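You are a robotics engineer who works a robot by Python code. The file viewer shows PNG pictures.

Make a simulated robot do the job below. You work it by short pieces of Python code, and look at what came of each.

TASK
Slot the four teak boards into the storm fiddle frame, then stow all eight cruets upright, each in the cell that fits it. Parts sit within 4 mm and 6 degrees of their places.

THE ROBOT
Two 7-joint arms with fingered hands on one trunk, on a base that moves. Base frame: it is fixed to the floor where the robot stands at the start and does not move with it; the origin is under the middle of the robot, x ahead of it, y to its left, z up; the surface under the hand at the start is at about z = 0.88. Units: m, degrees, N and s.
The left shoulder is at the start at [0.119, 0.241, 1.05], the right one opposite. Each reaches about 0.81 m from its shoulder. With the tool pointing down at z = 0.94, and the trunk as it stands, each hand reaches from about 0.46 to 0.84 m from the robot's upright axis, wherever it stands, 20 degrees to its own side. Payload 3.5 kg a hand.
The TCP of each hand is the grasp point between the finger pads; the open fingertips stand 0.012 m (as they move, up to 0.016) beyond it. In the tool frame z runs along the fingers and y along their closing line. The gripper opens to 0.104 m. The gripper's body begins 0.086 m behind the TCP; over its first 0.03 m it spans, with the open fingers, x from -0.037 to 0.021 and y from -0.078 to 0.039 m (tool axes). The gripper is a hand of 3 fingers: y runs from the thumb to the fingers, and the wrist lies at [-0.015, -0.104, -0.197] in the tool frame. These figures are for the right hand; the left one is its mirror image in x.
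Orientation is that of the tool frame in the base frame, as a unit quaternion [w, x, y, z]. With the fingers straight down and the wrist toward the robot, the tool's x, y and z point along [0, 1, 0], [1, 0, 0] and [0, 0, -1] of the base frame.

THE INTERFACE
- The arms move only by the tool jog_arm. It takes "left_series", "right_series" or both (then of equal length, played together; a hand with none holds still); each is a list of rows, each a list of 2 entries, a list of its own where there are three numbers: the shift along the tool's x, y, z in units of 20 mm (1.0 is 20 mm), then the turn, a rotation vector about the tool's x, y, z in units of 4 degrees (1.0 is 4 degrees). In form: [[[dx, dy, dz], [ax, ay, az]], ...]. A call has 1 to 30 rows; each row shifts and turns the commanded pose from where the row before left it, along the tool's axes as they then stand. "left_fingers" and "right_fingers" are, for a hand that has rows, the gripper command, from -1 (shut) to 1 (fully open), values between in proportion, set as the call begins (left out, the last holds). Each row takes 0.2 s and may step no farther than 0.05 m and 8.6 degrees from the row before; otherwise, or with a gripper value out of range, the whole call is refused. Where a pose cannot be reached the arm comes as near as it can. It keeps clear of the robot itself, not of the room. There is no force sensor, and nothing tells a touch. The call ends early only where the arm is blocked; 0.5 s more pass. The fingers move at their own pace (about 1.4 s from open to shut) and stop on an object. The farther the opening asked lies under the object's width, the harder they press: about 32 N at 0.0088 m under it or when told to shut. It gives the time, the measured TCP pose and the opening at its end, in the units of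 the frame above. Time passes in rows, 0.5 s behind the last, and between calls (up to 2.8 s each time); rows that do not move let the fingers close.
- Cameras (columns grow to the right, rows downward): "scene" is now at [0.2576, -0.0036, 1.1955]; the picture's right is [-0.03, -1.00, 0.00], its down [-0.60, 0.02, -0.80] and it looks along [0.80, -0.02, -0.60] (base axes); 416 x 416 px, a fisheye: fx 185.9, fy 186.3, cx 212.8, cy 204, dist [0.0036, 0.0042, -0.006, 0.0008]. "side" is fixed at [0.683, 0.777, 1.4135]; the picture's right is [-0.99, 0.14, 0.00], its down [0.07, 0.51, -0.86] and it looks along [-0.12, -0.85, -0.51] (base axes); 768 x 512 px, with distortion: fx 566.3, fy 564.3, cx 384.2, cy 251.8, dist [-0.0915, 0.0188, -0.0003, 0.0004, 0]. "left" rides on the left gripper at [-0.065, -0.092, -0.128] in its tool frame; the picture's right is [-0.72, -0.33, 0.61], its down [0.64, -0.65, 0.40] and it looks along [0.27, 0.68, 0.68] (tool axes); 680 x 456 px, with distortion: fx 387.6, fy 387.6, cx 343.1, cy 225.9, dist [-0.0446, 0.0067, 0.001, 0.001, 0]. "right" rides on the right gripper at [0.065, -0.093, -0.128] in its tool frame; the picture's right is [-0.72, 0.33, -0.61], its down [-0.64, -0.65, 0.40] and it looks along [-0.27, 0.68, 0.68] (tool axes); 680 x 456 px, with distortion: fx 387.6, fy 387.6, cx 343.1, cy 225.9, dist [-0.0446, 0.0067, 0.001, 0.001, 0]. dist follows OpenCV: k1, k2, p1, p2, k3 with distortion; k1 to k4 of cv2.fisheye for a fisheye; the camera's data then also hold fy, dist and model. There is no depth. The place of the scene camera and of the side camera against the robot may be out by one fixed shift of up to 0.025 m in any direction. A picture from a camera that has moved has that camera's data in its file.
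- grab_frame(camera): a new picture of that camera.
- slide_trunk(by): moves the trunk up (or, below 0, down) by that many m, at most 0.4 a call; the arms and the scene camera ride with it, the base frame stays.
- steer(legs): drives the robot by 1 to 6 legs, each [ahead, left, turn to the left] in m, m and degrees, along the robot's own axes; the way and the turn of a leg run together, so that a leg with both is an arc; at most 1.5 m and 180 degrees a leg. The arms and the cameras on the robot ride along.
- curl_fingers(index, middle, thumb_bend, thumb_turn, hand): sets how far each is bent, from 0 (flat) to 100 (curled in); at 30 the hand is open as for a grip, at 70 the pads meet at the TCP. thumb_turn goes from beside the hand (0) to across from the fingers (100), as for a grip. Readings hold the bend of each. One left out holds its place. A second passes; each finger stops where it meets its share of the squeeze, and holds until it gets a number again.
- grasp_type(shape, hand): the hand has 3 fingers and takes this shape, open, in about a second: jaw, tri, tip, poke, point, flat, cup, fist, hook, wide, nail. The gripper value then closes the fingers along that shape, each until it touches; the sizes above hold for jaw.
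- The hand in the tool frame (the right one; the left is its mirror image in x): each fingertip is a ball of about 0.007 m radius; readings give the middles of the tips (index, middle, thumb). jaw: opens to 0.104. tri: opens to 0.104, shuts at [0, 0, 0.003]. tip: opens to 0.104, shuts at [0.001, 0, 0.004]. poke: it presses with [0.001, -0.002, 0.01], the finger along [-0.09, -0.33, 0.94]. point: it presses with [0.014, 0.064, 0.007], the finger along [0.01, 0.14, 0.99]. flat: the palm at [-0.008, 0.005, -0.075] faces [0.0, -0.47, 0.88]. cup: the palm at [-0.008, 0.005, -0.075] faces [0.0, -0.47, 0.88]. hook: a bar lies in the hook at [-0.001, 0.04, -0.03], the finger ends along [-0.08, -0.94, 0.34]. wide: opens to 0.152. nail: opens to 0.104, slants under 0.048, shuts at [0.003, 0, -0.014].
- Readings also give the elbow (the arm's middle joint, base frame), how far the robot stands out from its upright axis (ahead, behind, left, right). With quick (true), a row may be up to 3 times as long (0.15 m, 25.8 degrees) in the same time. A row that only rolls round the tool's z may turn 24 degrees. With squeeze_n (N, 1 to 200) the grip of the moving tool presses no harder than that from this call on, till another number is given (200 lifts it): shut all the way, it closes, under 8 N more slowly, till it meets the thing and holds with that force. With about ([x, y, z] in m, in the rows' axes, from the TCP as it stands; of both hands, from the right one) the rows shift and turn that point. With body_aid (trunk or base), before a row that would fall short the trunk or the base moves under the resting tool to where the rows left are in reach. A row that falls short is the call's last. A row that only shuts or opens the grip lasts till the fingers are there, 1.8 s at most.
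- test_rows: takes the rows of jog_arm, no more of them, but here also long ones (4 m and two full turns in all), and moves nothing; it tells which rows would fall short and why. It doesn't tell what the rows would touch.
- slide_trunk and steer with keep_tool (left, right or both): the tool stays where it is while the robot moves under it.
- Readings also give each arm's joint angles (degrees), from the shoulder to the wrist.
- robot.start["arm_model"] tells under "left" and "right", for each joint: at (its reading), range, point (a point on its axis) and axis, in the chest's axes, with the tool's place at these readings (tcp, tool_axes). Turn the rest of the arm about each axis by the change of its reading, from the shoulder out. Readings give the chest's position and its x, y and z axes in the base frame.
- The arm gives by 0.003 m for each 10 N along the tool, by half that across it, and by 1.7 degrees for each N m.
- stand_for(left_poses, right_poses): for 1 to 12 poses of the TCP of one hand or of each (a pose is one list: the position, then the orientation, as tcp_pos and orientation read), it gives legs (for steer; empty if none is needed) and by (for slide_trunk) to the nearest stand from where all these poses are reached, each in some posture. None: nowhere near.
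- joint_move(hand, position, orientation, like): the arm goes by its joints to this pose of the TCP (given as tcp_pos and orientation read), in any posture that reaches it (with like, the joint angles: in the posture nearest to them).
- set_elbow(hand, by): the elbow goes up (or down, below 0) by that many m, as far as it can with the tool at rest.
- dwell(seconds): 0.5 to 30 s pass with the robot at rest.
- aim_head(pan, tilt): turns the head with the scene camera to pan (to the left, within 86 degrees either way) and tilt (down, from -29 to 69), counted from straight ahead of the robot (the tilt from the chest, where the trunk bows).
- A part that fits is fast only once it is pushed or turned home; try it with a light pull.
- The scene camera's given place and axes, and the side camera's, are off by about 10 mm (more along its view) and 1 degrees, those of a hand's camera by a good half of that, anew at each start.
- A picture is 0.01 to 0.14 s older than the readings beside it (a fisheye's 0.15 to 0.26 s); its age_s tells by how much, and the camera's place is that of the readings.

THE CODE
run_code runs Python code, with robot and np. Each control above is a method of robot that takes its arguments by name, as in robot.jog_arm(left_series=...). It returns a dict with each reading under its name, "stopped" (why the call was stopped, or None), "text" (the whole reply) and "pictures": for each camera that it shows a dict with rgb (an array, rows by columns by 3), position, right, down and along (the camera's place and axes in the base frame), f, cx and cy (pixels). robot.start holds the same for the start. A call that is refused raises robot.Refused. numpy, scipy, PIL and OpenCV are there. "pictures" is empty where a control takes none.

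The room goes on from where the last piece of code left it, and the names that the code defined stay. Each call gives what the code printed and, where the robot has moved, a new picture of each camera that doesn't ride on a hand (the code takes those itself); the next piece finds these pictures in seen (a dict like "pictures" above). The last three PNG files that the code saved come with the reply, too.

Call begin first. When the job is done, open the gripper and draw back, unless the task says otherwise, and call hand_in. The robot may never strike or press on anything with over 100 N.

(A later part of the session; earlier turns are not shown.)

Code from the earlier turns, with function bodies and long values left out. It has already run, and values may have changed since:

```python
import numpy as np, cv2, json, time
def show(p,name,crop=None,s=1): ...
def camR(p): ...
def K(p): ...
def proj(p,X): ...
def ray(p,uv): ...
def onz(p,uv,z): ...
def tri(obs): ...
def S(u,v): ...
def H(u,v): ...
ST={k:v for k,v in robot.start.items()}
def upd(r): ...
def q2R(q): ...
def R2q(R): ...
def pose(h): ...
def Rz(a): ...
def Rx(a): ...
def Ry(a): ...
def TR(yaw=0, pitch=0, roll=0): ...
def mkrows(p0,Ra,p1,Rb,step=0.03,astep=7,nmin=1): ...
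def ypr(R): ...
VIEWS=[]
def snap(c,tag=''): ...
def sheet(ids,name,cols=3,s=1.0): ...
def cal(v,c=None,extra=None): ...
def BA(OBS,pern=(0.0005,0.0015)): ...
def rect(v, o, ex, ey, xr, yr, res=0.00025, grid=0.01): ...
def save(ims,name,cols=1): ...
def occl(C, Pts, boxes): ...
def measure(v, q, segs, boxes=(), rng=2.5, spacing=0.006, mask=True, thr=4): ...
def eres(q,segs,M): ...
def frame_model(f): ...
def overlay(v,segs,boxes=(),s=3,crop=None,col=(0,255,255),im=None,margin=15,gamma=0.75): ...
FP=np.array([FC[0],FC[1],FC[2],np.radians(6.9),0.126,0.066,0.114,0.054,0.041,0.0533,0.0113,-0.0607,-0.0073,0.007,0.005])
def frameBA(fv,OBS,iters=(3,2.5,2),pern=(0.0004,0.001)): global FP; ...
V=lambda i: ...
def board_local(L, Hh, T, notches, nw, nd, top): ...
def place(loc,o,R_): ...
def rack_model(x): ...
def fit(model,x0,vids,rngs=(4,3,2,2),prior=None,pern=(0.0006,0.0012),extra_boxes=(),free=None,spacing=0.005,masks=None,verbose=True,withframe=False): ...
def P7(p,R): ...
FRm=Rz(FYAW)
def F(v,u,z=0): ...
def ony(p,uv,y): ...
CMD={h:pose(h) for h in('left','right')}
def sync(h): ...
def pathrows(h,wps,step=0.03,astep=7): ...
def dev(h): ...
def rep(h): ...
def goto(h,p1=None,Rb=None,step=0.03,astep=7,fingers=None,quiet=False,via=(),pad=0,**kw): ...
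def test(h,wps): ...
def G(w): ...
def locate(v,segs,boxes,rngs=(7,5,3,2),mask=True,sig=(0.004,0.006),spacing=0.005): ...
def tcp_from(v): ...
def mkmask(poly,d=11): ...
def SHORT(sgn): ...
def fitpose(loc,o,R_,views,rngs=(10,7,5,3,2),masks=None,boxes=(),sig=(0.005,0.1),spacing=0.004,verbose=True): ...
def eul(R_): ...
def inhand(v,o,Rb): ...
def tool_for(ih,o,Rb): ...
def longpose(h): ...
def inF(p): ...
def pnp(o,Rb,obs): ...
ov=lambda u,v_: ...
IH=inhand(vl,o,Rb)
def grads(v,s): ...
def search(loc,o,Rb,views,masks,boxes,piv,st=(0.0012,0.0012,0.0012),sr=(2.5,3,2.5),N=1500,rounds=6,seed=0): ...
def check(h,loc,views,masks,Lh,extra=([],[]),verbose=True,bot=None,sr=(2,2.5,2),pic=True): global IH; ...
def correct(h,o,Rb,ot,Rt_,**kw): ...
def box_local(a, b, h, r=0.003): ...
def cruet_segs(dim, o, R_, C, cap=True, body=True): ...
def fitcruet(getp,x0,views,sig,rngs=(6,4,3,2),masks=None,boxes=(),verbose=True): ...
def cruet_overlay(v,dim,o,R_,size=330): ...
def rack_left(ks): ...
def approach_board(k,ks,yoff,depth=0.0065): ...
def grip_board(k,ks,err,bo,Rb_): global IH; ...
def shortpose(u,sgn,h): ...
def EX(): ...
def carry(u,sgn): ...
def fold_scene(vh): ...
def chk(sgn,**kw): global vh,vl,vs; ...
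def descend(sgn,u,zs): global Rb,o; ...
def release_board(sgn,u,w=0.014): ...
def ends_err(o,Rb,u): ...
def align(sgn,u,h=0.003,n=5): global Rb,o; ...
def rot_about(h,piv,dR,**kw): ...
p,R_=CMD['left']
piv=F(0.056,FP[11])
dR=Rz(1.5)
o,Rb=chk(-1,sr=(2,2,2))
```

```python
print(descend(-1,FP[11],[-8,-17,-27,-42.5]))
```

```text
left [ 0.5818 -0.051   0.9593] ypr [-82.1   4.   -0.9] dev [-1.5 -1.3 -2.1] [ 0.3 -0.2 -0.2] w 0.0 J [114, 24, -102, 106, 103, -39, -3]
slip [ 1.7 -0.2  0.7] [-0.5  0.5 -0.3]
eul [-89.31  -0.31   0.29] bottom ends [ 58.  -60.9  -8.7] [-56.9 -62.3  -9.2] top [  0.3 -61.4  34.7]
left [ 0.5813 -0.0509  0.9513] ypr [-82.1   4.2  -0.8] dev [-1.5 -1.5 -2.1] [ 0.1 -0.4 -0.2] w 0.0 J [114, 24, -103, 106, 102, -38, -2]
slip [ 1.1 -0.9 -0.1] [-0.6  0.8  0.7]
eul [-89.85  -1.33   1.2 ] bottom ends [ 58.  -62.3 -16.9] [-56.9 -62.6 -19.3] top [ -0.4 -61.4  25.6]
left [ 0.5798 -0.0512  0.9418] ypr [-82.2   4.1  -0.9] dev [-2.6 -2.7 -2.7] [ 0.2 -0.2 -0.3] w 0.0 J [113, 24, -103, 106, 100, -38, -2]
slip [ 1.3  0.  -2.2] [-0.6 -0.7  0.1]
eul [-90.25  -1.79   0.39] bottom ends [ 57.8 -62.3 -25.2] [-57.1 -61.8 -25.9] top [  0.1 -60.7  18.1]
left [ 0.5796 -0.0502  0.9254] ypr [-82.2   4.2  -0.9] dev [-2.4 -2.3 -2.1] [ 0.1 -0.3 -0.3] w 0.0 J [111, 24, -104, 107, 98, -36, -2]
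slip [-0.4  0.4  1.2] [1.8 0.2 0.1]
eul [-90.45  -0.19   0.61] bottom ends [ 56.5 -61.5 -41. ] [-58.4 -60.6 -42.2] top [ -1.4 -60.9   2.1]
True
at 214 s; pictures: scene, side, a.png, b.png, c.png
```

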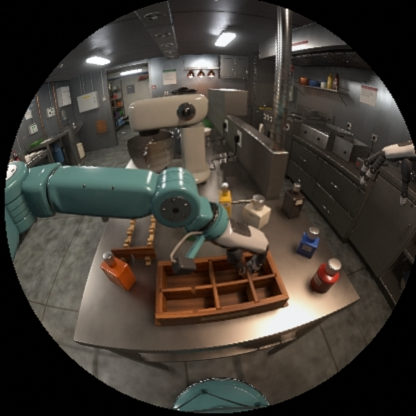

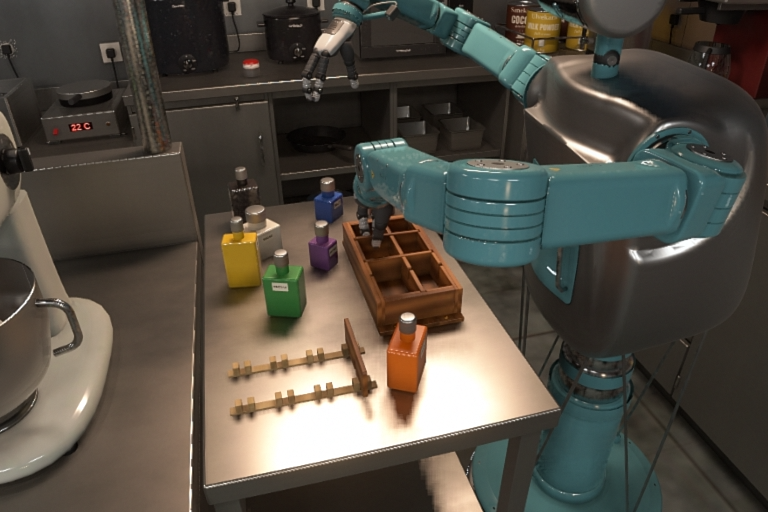

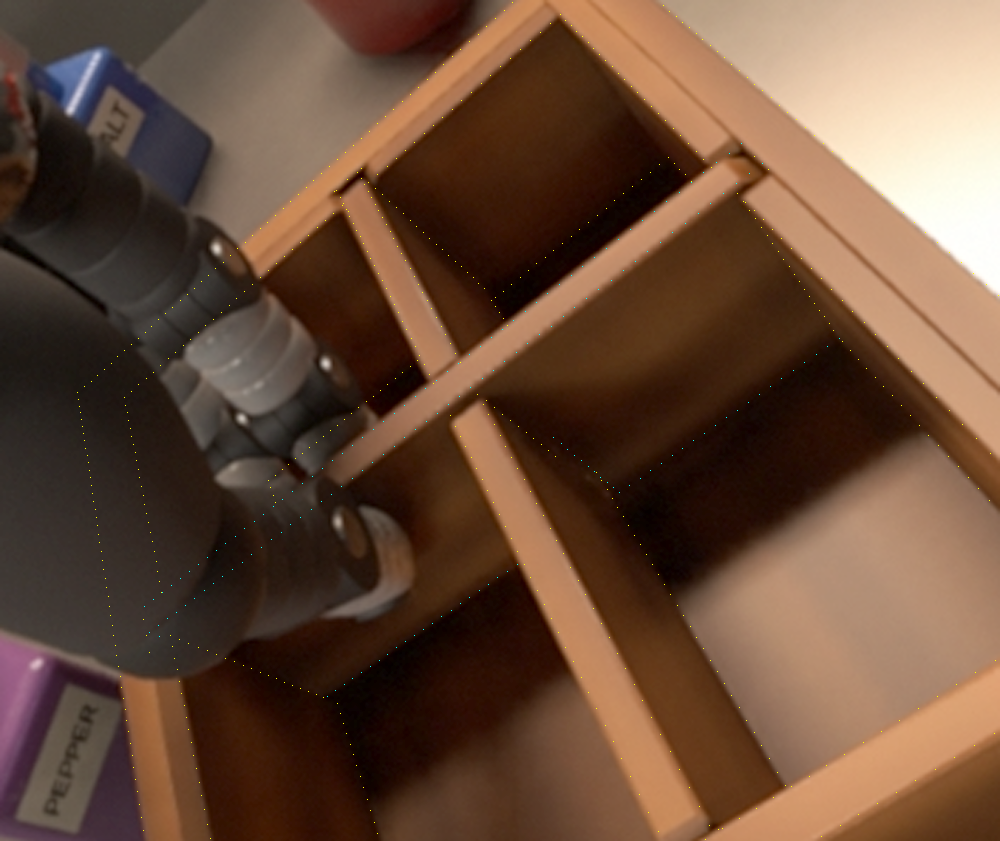

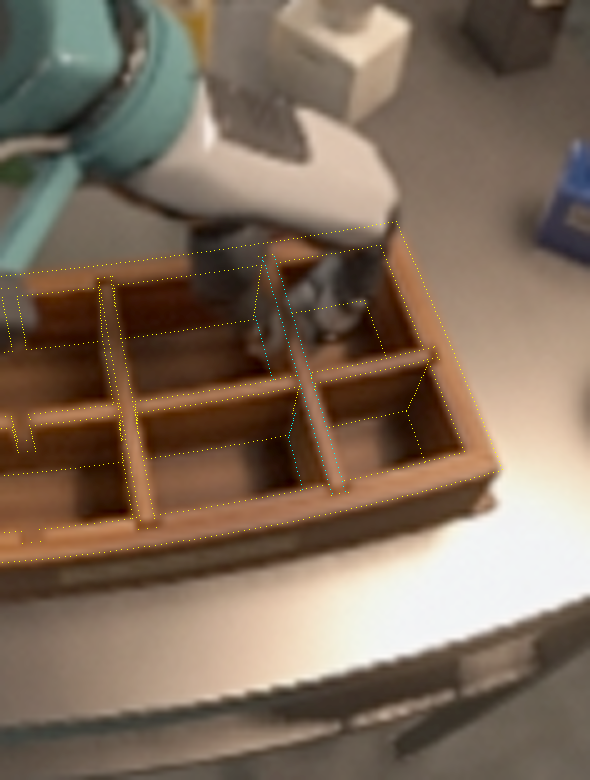

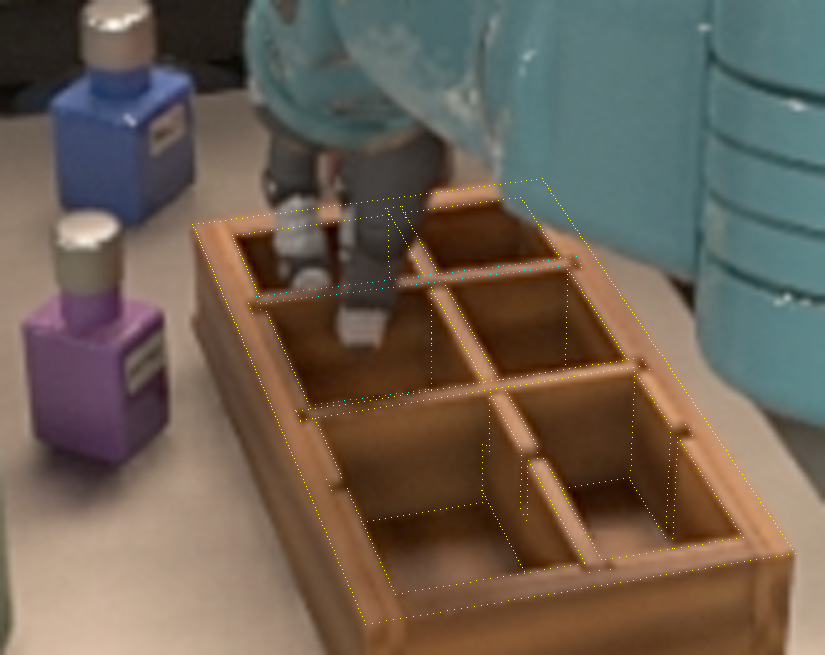

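```python
goto('left',CMD['left'][0]+[0,0,-0.0008],quiet=True)
release_board(-1,FP[11])
err,bo,Rb_=approach_board(3,[3],-0.025,depth=0.0055); print(err)
```

```text
left [ 0.5801 -0.047   0.9836] ypr [-82.2   4.3  -0.9] dev [-1.9  0.9 -1.6] [-0.1 -0.3 -0.3] w 0.0147 J [116, 25, -99, 106, 105, -42, -3]
fit [(57, 0.14), (56, 0.3), (65, 0.41)]
placed [ -1.6152 -60.1679   1.5996] [-89.47  -0.24   0.57]
left [0.6473 0.1939 0.9521] ypr [6.7 3.8 0.4] dev [ 1.2 -0.7 -1.8] [ 0.5 -0.2 -0.2] w 0.0169 J [135, 45, -125, 129, 59, -68, 98]
(array([ 0.0008, -0.0004, -0.0004, -0.0006,  0.0003,  0.0001]), 67, 0.42)
[ 0.0018 -0.0264  0.0242] [6.7252 3.7402 0.3975]
left [0.6437 0.1936 0.9228] ypr [6.7 3.8 0.4] dev [-0.5 -2.1 -1.3] [ 0.5 -0.2 -0.2] w 0.0169 J [127, 46, -123, 129, 52, -70, 100]
(array([ 0.0012, -0.0003, -0.0011, -0.0005,  0.0003, -0.0003]), 42, 0.26)
[-0.0014 -0.0262 -0.0058] [6.7052 3.7409 0.403 ]
[0.0013 0.0014 0.0003]
at 227 s; pictures: scene, side, b.png, a.png
```

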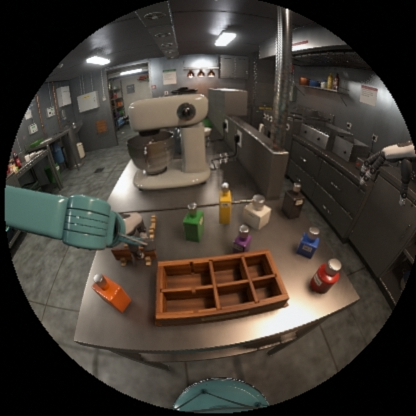

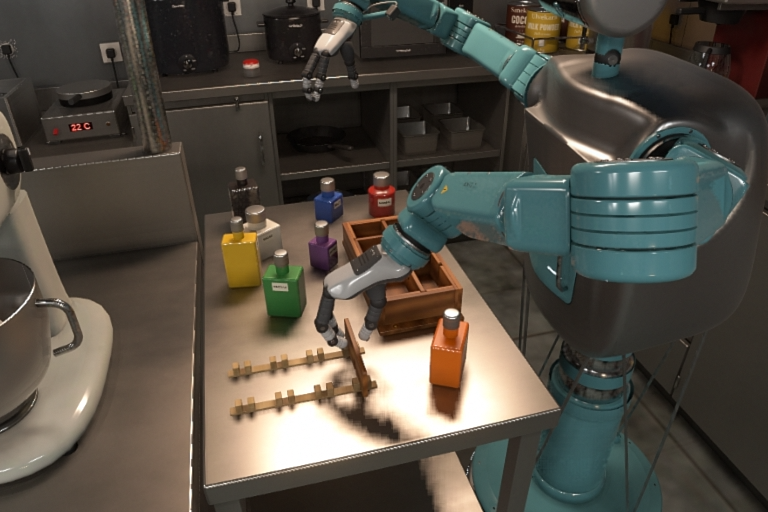

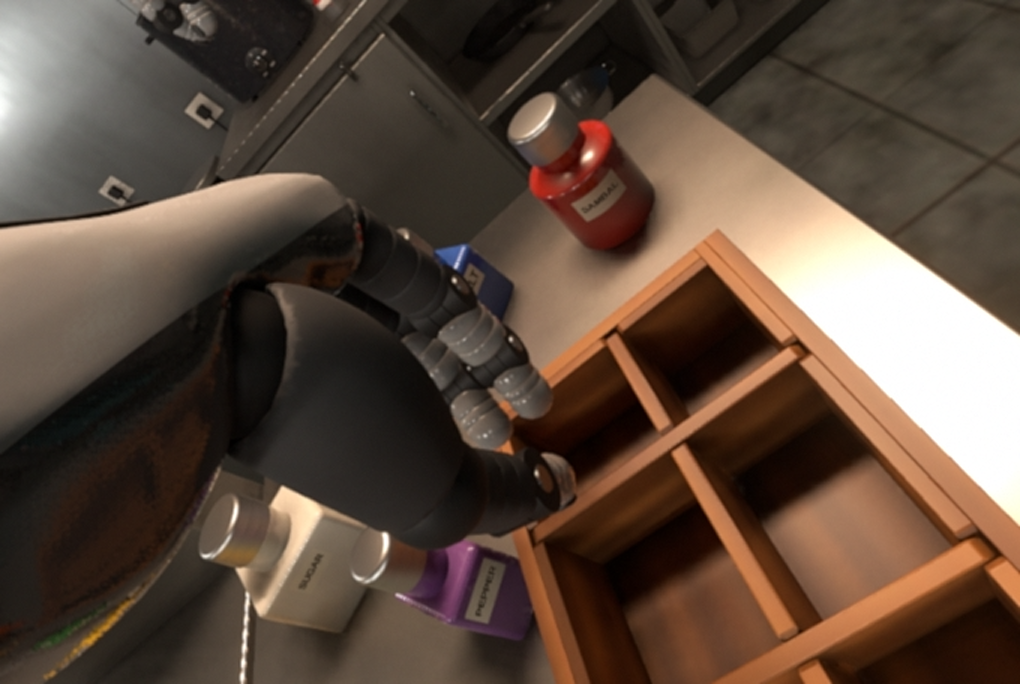

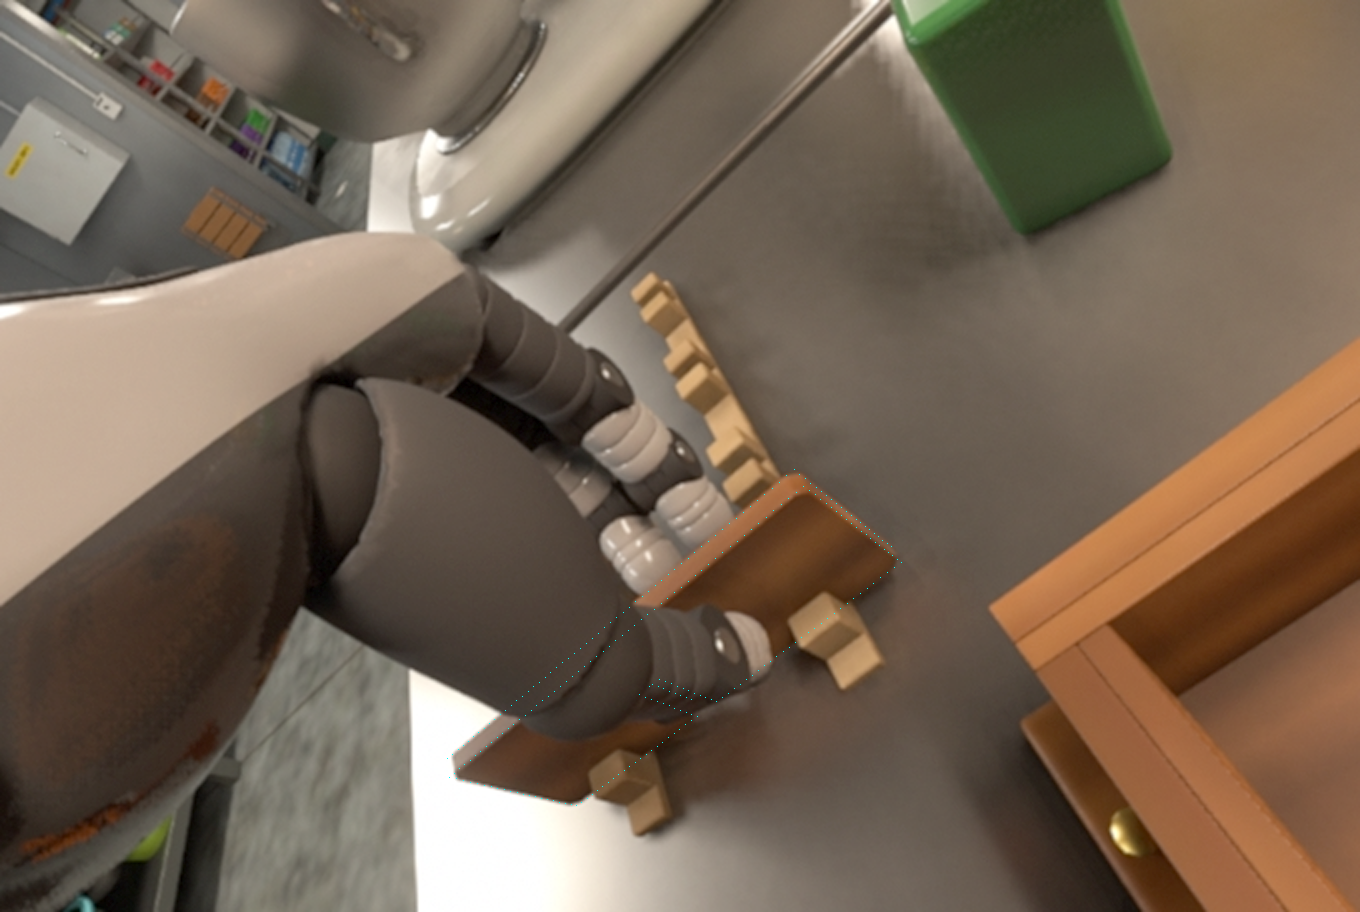

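```python
sv=[v for v in VIEWS if v['cam']=='side'][-2:]; hv=[v for v in VIEWS if v['cam']=='scene'][-1:]
print([v['id'] for v in sv],len(VIEWS),[(v['id'],v['cam']) for v in VIEWS[-6:]])
vs=snap('side'); vh=snap('scene')
save([cv2.resize(v['rgb'][130:450,280:640],None,fx=1.5,fy=1.5,interpolation=cv2.INTER_CUBIC) for v in sv[-1:]+[vs]],'a',2)
save([cv2.resize(v['rgb'][170:350,30:230],None,fx=3,fy=3,interpolation=cv2.INTER_CUBIC) for v in hv+[vh]],'b',2)
show(VIEWS[-4],'c',None,1.5)
print(tri([(cal(vs),(452,314)),(cal(vh),(98,278))]), ST['left_elbow'],ST['chest position'])
```

```text
[177, 180] 183 [(177, 'side'), (178, 'left'), (179, 'scene'), (180, 'side'), (181, 'left'), (182, 'left')]
(array([0.5193, 0.2406, 0.9774]), [array([0.1, 0. ]), array([ 0., -0.])]) [0.4401, 0.4434, 1.2113] [0.208, -0.0005, 1.1335]
at 227 s; pictures: a.png, b.png, c.png
```

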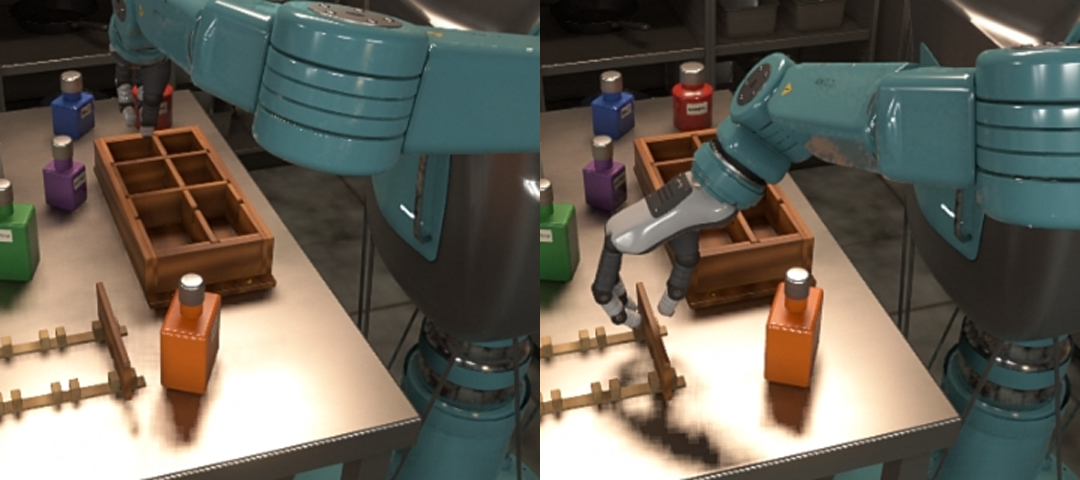

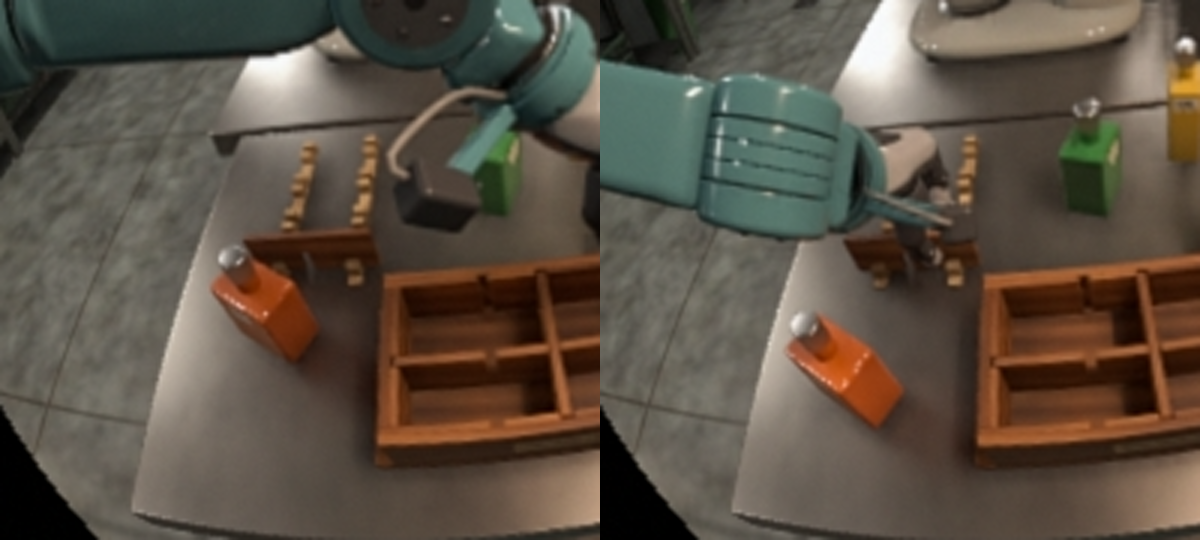

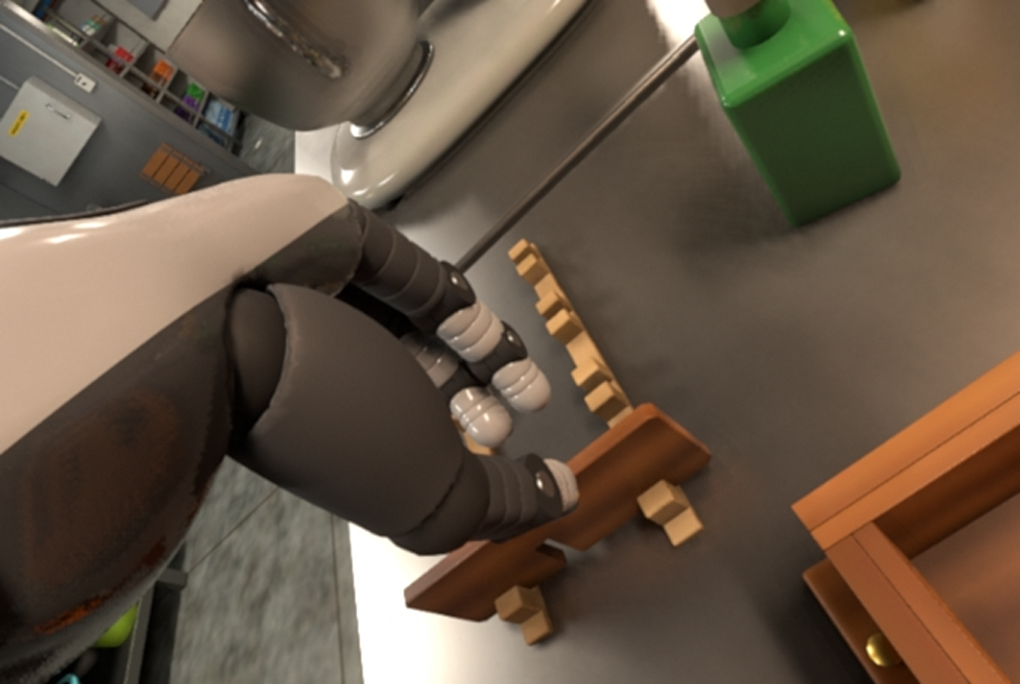

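```python
grip_board(3,[3],err,bo,Rb_)
assert abs(IH[0][0]-0.025)<0.006 and abs(IH[0][2]+0.006)<0.004
carry(FP[9],1)
o,Rb=chk(1); print(ST['left_fingertips'])
```

```text
[-0.0013 -0.0244 -0.0049]
[ 0.0021 -0.0253 -0.0055]
[-0.0008 -0.0244 -0.0057]
left [0.6455 0.1953 0.9229] ypr [6.7 3.8 0.4] dev [ 0.8 -1.5 -1.4] [ 0.5 -0.2 -0.2] w 0.0005 J [127, 46, -123, 129, 52, -70, 99]
[[-0.006, 0.0071, 0.0036], [0.0103, 0.0078, 0.0037], [-0.0011, -0.0067, 0.0031]]
left [0.6448 0.1954 0.9489] ypr [6.7 3.8 0.4] dev [ 0.1 -1.4 -0.4] [ 0.5 -0.2 -0.2] w 0.0007 J [130, 47, -121, 129, 56, -71, 96]
fit [(87, 0.21)]
[0.6419 0.2192 0.9538] [ 7.57  0.98 -0.81]
(array([ 0.0241,  0.0002, -0.0047]), array([[ 0.0143,  0.9997,  0.0219],
       [ 0.9965, -0.0161,  0.0824],
       [ 0.0827,  0.0207, -0.9964]]))
[0.5702 0.0618 0.9823] [96.0273  4.7241  1.2602]
every row is in reach
left fingertips at the last pose, as now bent (base frame): [[0.576, 0.069, 0.917], [0.558, 0.068, 0.917], [0.571, 0.055, 0.918]]
left [0.5707 0.0618 0.9798] ypr [95.6  4.6  1. ] dev [ 0.5 -0.  -2.5] [-0.1 -0.2 -0.5] w 0.0005 J [133, -5, -118, 88, 122, -106, 173]
[0.4904, 0.185, 1.2727]
left [ 1.1  0.8 -0.6 -3.7  2.3  3.2] 172 0.35
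scene [ 0.2  0.2 -0.  -0.2  0.7 -1.1] 533 0.22
fit [(22, 0.48), (67, 0.61), (96, 0.37)]
slip [2.8 0.1 1.5] [-2.9 -4.3  5.4]
eul [83.99 -2.64 -3.82] bottom ends [-55.7  61.    3.7] [58.3 48.7 11.4] top [-1.8 53.1 51.1]
[[-0.0049, 0.0055, 0.0031], [0.0051, 0.0082, 0.0032], [0.0025, -0.0079, 0.0021]]
at 243 s; pictures: scene, side, a.png, b.png, c.png
```

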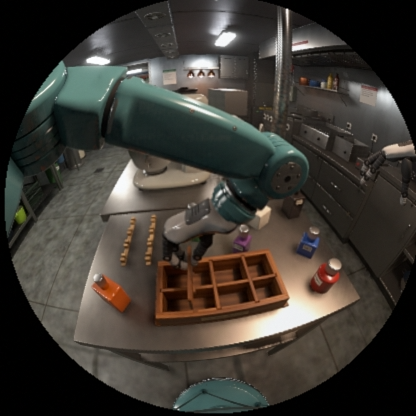

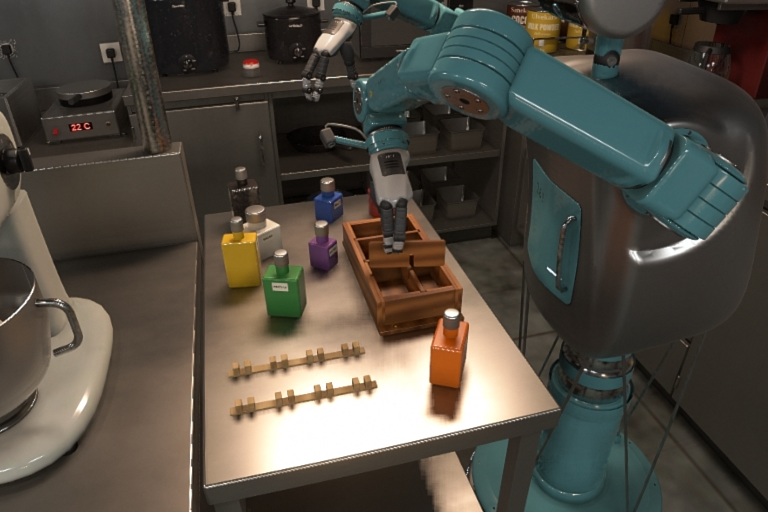

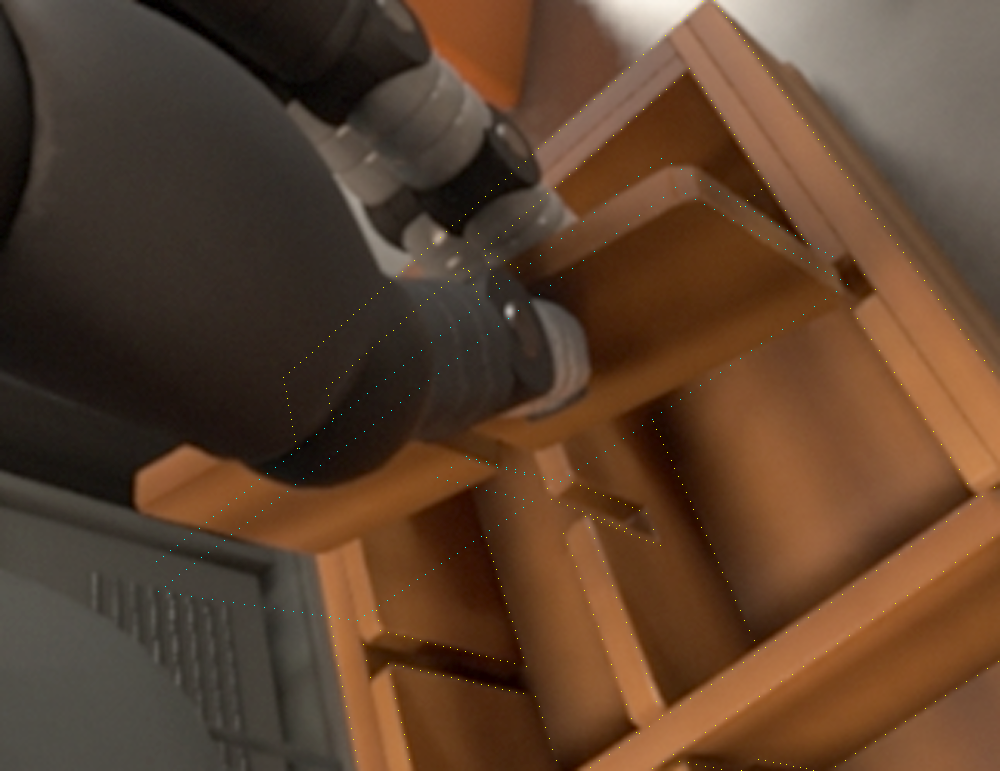

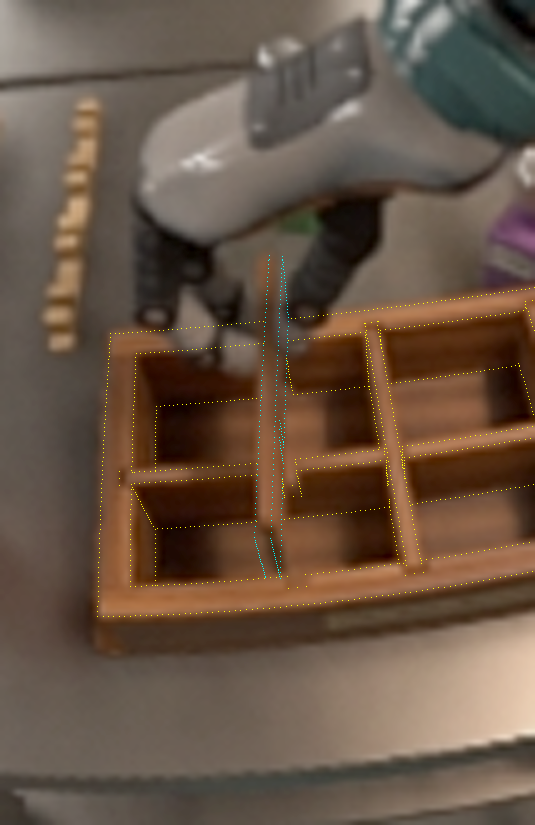

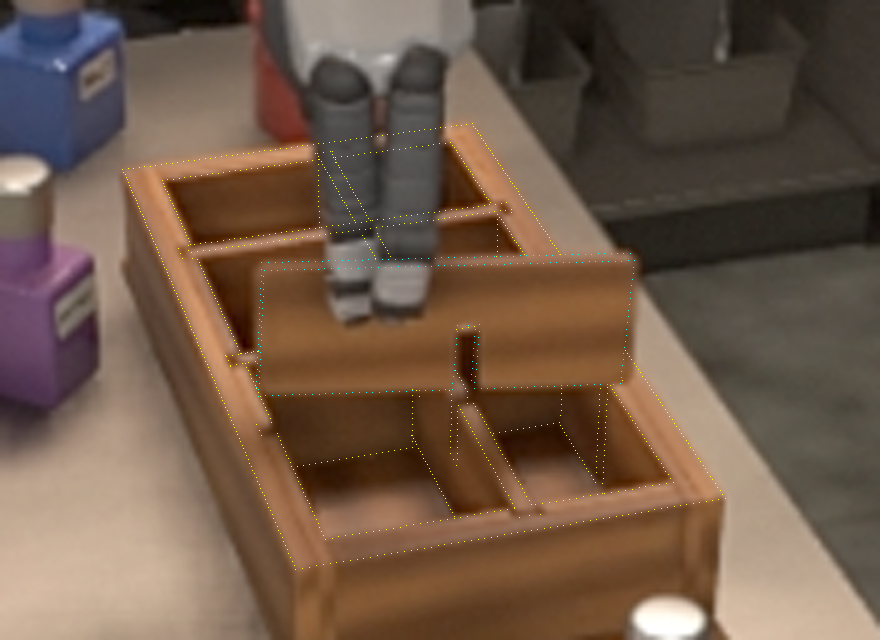

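```python
goto('left',CMD['left'][0]+[0,0,0.004],step=0.002,pad=4,squeeze_n=12); print(ST['left_fingertips'])
ims=[]
for k in range(4):
    upd(robot.dwell(seconds=1)); print(ST['left_fingertips'],ST['left_grip_width']); a=snap('left'); ims.append(cv2.resize(a['rgb'][200:440,180:500],None,fx=2,fy=2,interpolation=cv2.INTER_CUBIC))
o,Rb=chk(1,sr=(4,4,5))
save(ims,'c',2)
```

```text
left [0.5695 0.0623 0.9828] ypr [95.6  4.6  1. ] dev [-0.7  0.5 -3.5] [-0.1 -0.2 -0.5] w 0.0006 J [133, -5, -118, 89, 122, -106, 173]
[[-0.006, 0.0062, 0.0035], [0.0103, 0.0067, 0.0032], [0.0019, -0.0101, 0.0035]]
[[-0.0063, 0.0072, 0.0045], [0.0103, 0.0067, 0.0032], [0.0006, -0.0095, 0.0039]] 0.0013
[[-0.0063, 0.0072, 0.0045], [0.0103, 0.0067, 0.0032], [0.0006, -0.0095, 0.0039]] 0.0013
[[-0.0063, 0.0072, 0.0045], [0.0103, 0.0067, 0.0032], [-0.0003, -0.0098, 0.003]] 0.0014
[[-0.0063, 0.0072, 0.0045], [0.0103, 0.0067, 0.0032], [-0.0003, -0.0098, 0.003]] 0.0014
left [ 1.6  0.1 -0.5 -2.7  3.3  3.1] 187 0.35
scene [ 0.2  0.1 -0.2 -0.   0.3 -1.4] 533 0.22
fit [(92, 0.35), (84, 0.41), (102, 0.42)]
slip [-3.3 -2.2 -3.1] [-1.8  4.9 -8.3]
eul [92.37 -4.67  0.52] bottom ends [-57.3  51.9  14.1] [57.5 56.7 13.1] top [ 0.6 50.7 57.2]
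at 248 s; pictures: scene, side, a.png, b.png, c.png
```

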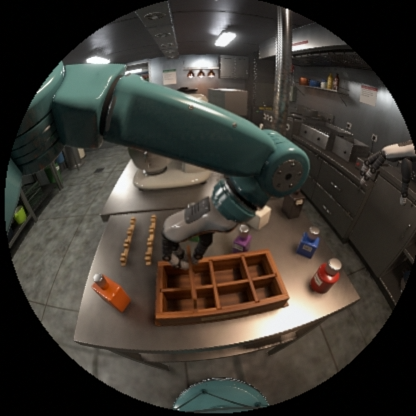

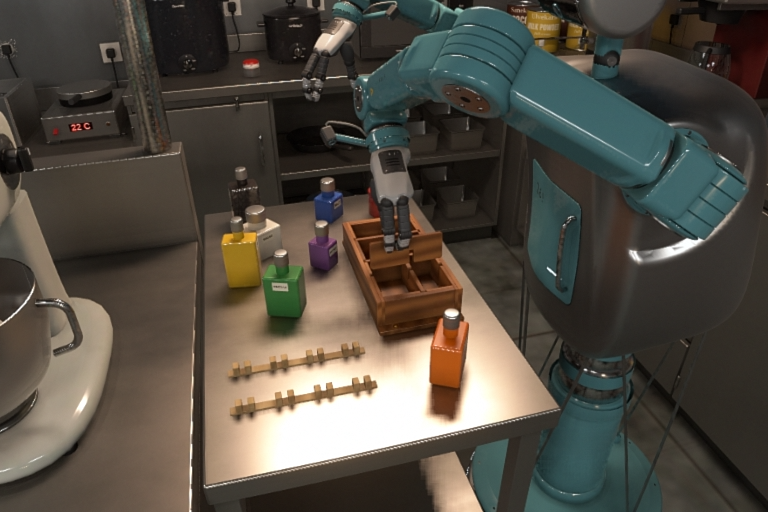

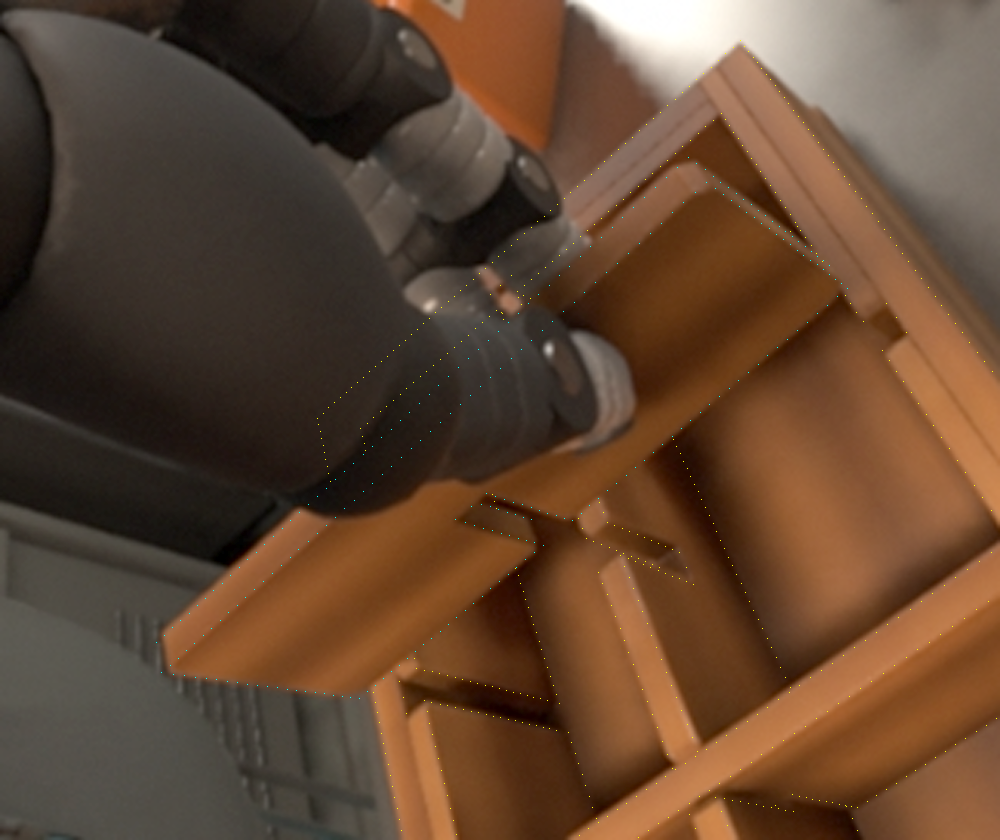

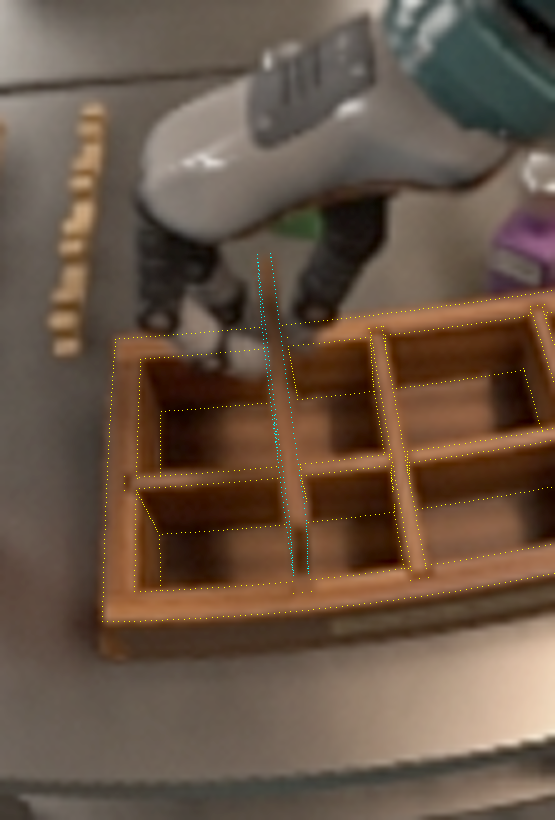

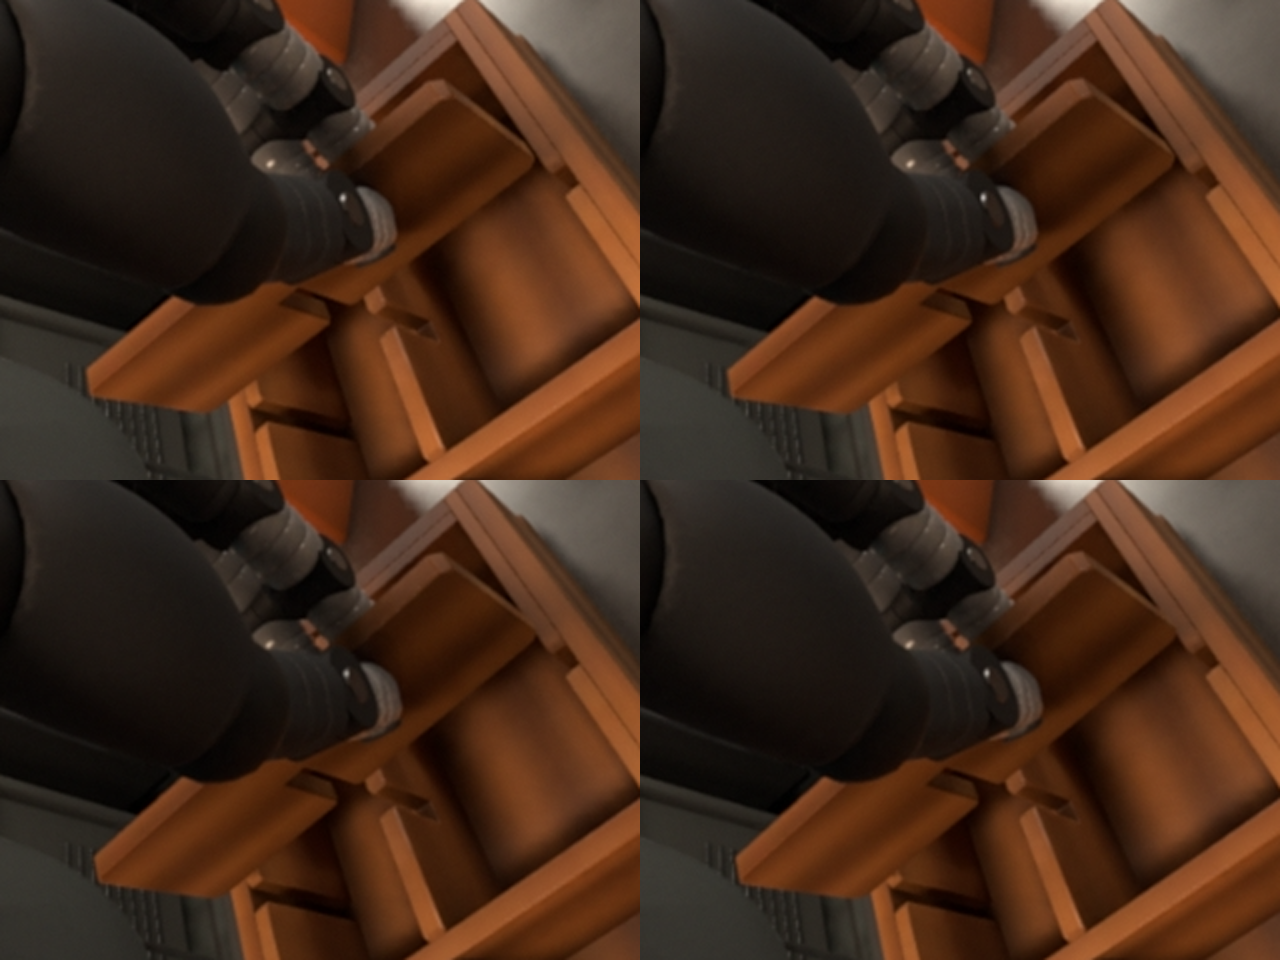

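```python
correct('left',o,Rb,*shortpose(FP[9],1,0.007),step=0.003,astep=0.8,pad=3)
o,Rb=chk(1,pic=False,verbose=False)
ok=align(1,FP[9]); print(ok)
if ok:
    goto('left',CMD['left'][0]+[0,0,-0.008],step=0.0015,pad=2)
    o,Rb=chk(1,sr=(1.5,2,2))
```

```text
left [0.5704 0.0625 0.9776] ypr [93.3  0.1 -0.1] dev [ 0.8 -0.1 -2.3] [ 0.1 -0.6 -0.4] w 0.0009 J [134, -2, -118, 94, 120, -100, 173]
slip [ 2.1 -0.4  2.2] [ 0.6 -0.9  1.4]
eul [88.74  0.39 -1.31] bottom ends [-56.6  53.9   5. ] [58.3 51.3  7.6] top [-0.1 52.9 49.9]
slip [-2.4  0.4 -1.4] [ 0.2 -0.1  0.1]
eul [89.77  0.18  0.39] bottom ends [-58.4  52.7   4.2] [56.6 52.2  3.4] top [-0.6 52.6 47.5]
[[-0.0063, 0.0072, 0.0045], [0.0103, 0.0067, 0.0032], [0.0001, -0.0086, 0.0025]]
slip [-0.1 -0.5  2.5] [ 0.1 -0.4  1. ]
eul [89.35 -0.   -0.35] bottom ends [-56.8  54.4   3.1] [58.2 53.1  3.8] top [ 0.4 53.7 47.1]
[[-0.0063, 0.0072, 0.0045], [0.0103, 0.0067, 0.0032], [0.0001, -0.0086, 0.0025]]
slip [ 0.5  0.1 -1.4] [-0.   0.  -0.2]
eul [89.91 -0.1   0.17] bottom ends [-58.4  52.8   2.6] [56.5 52.6  2.2] top [-0.8 52.6 46.1]
[[-0.0063, 0.0072, 0.0045], [0.0103, 0.0067, 0.0032], [0.0001, -0.0086, 0.0025]]
slip [ 0.5  0.9 -0.3] [0.  0.2 0.1]
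eul [89.87  0.01 -0.34] bottom ends [-56.8  52.7   3. ] [58.1 52.4  3.7] top [ 0.4 52.6 47.1]
[[-0.0063, 0.0072, 0.0045], [0.0103, 0.0067, 0.0032], [0.0001, -0.0086, 0.0025]]
True
left [0.5703 0.0625 0.9653] ypr [95.6  0.7  1.1] dev [-0.3 -0.5 -2.3] [ 0.3 -0.5 -0.3] w 0.0008 J [133, -4, -120, 92, 122, -99, 173]
left [ 1.4  0.1 -1.1 -2.3  3.   4. ] 174 0.39
scene [ 0.8  0.2 -0.1 -0.8  1.4 -0.1] 519 0.24
fit [(76, 0.35), (74, 0.42), (84, 0.32)]
slip [ 0.5  0.8 -0.8] [-0.4 -0.3  0.1]
eul [89.93 -0.21 -0.47] bottom ends [-57.1  52.9  -5.6] [57.8 52.8 -4.7] top [ 0.  52.7 38.6]
at 256 s; pictures: scene, side, a.png, b.png, c.png
```

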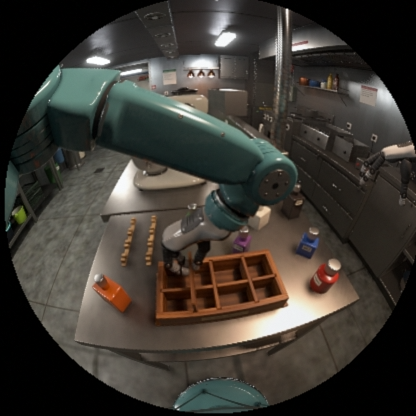

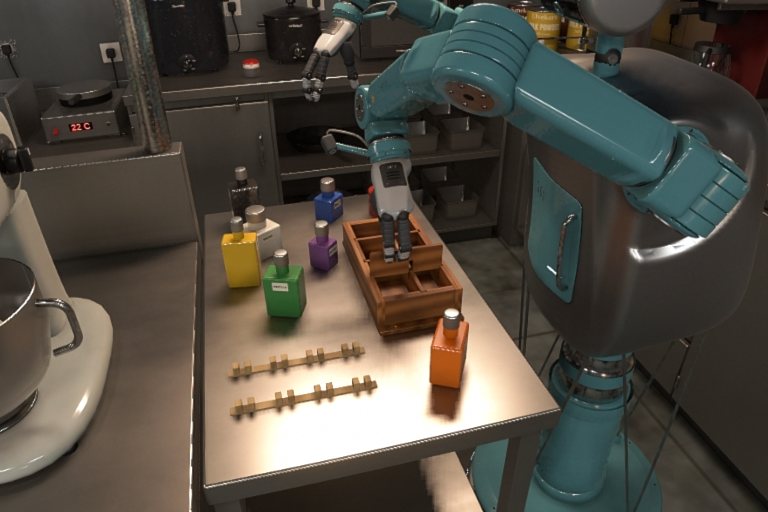

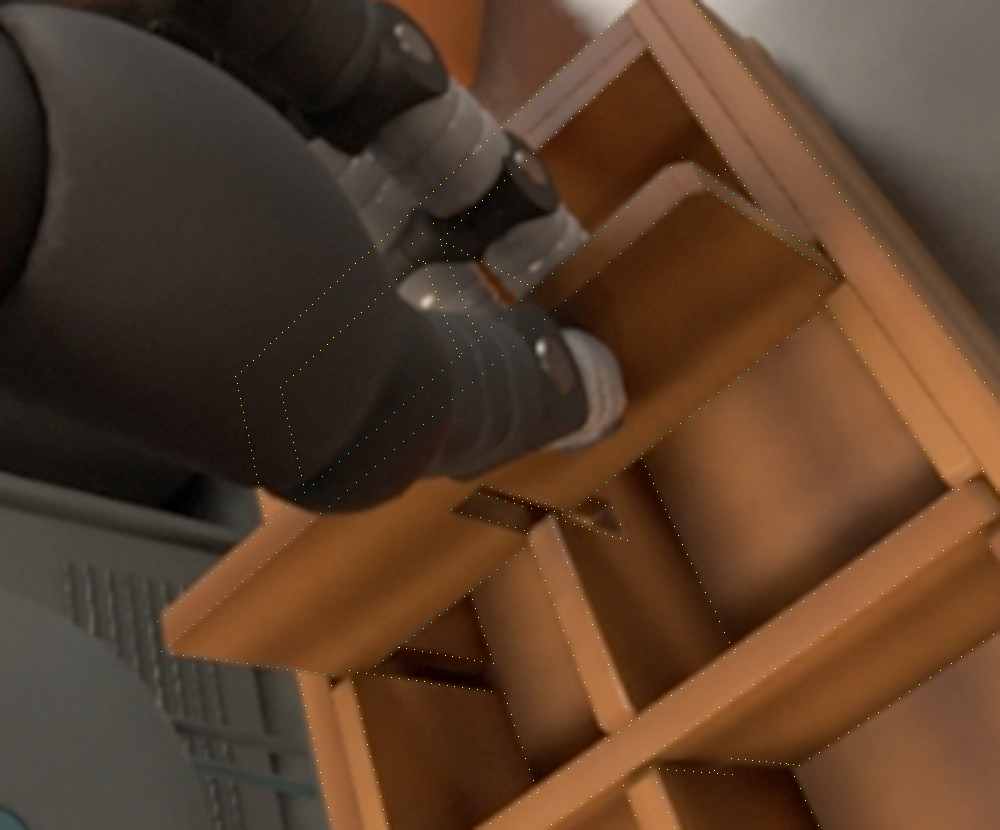

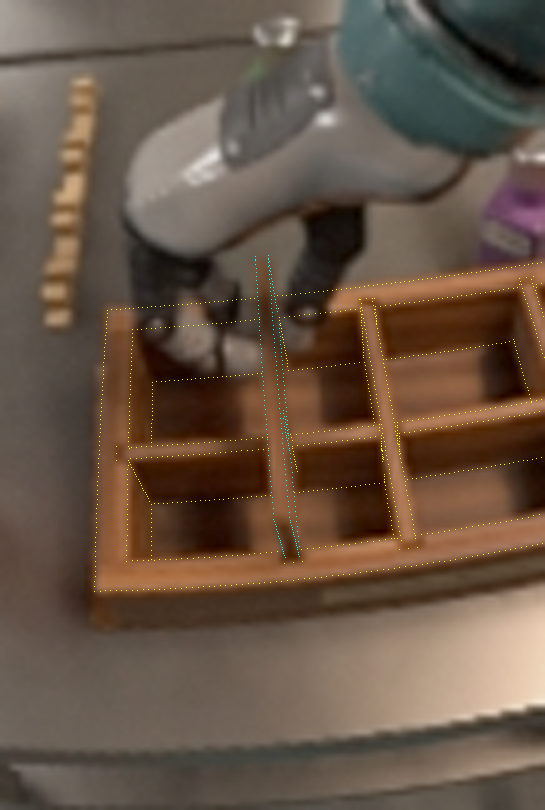

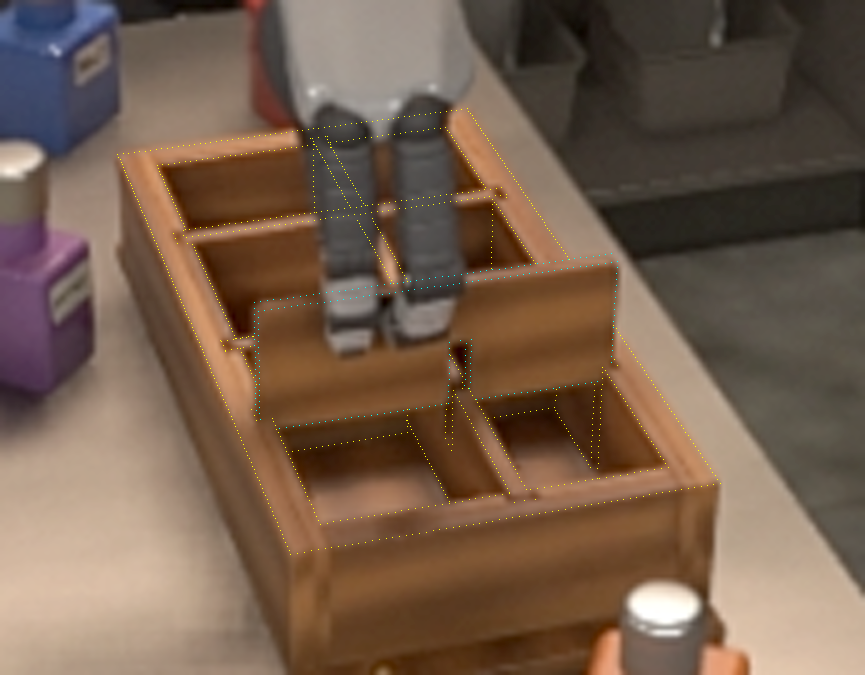

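```python
print(descend(1,FP[9],[-17,-27,-36,-42.5]))
```

```text
left [0.569  0.0625 0.9542] ypr [95.6  0.7  1.1] dev [-1.3 -0.4 -1.5] [ 0.3 -0.5 -0.3] w 0.0013 J [132, -4, -122, 92, 122, -98, 173]
slip [-0.7  0.1  2.2] [ 2.5 -1.8 -0.3]
eul [90.1   2.25 -2.23] bottom ends [-56.   52.4 -19.8] [ 58.9  52.8 -15.3] top [-0.3 54.3 26. ]
not following
left [ 1.4  1.2 -0.4 -1.7  3.1  1.5] 163 0.38
scene [ 0.5  0.2 -0.  -0.8  1.4 -0.3] 521 0.25
fit [(56, 0.24), (66, 0.36), (76, 0.27)]
slip [ 0. -0.  0.] [ 0. -0. -0.]
eul [90.09  2.26 -2.25] bottom ends [-56.   52.4 -19.8] [ 58.9  52.8 -15.3] top [-0.3 54.3 26. ]
False
at 259 s; pictures: scene, side, a.png, b.png, c.png
```

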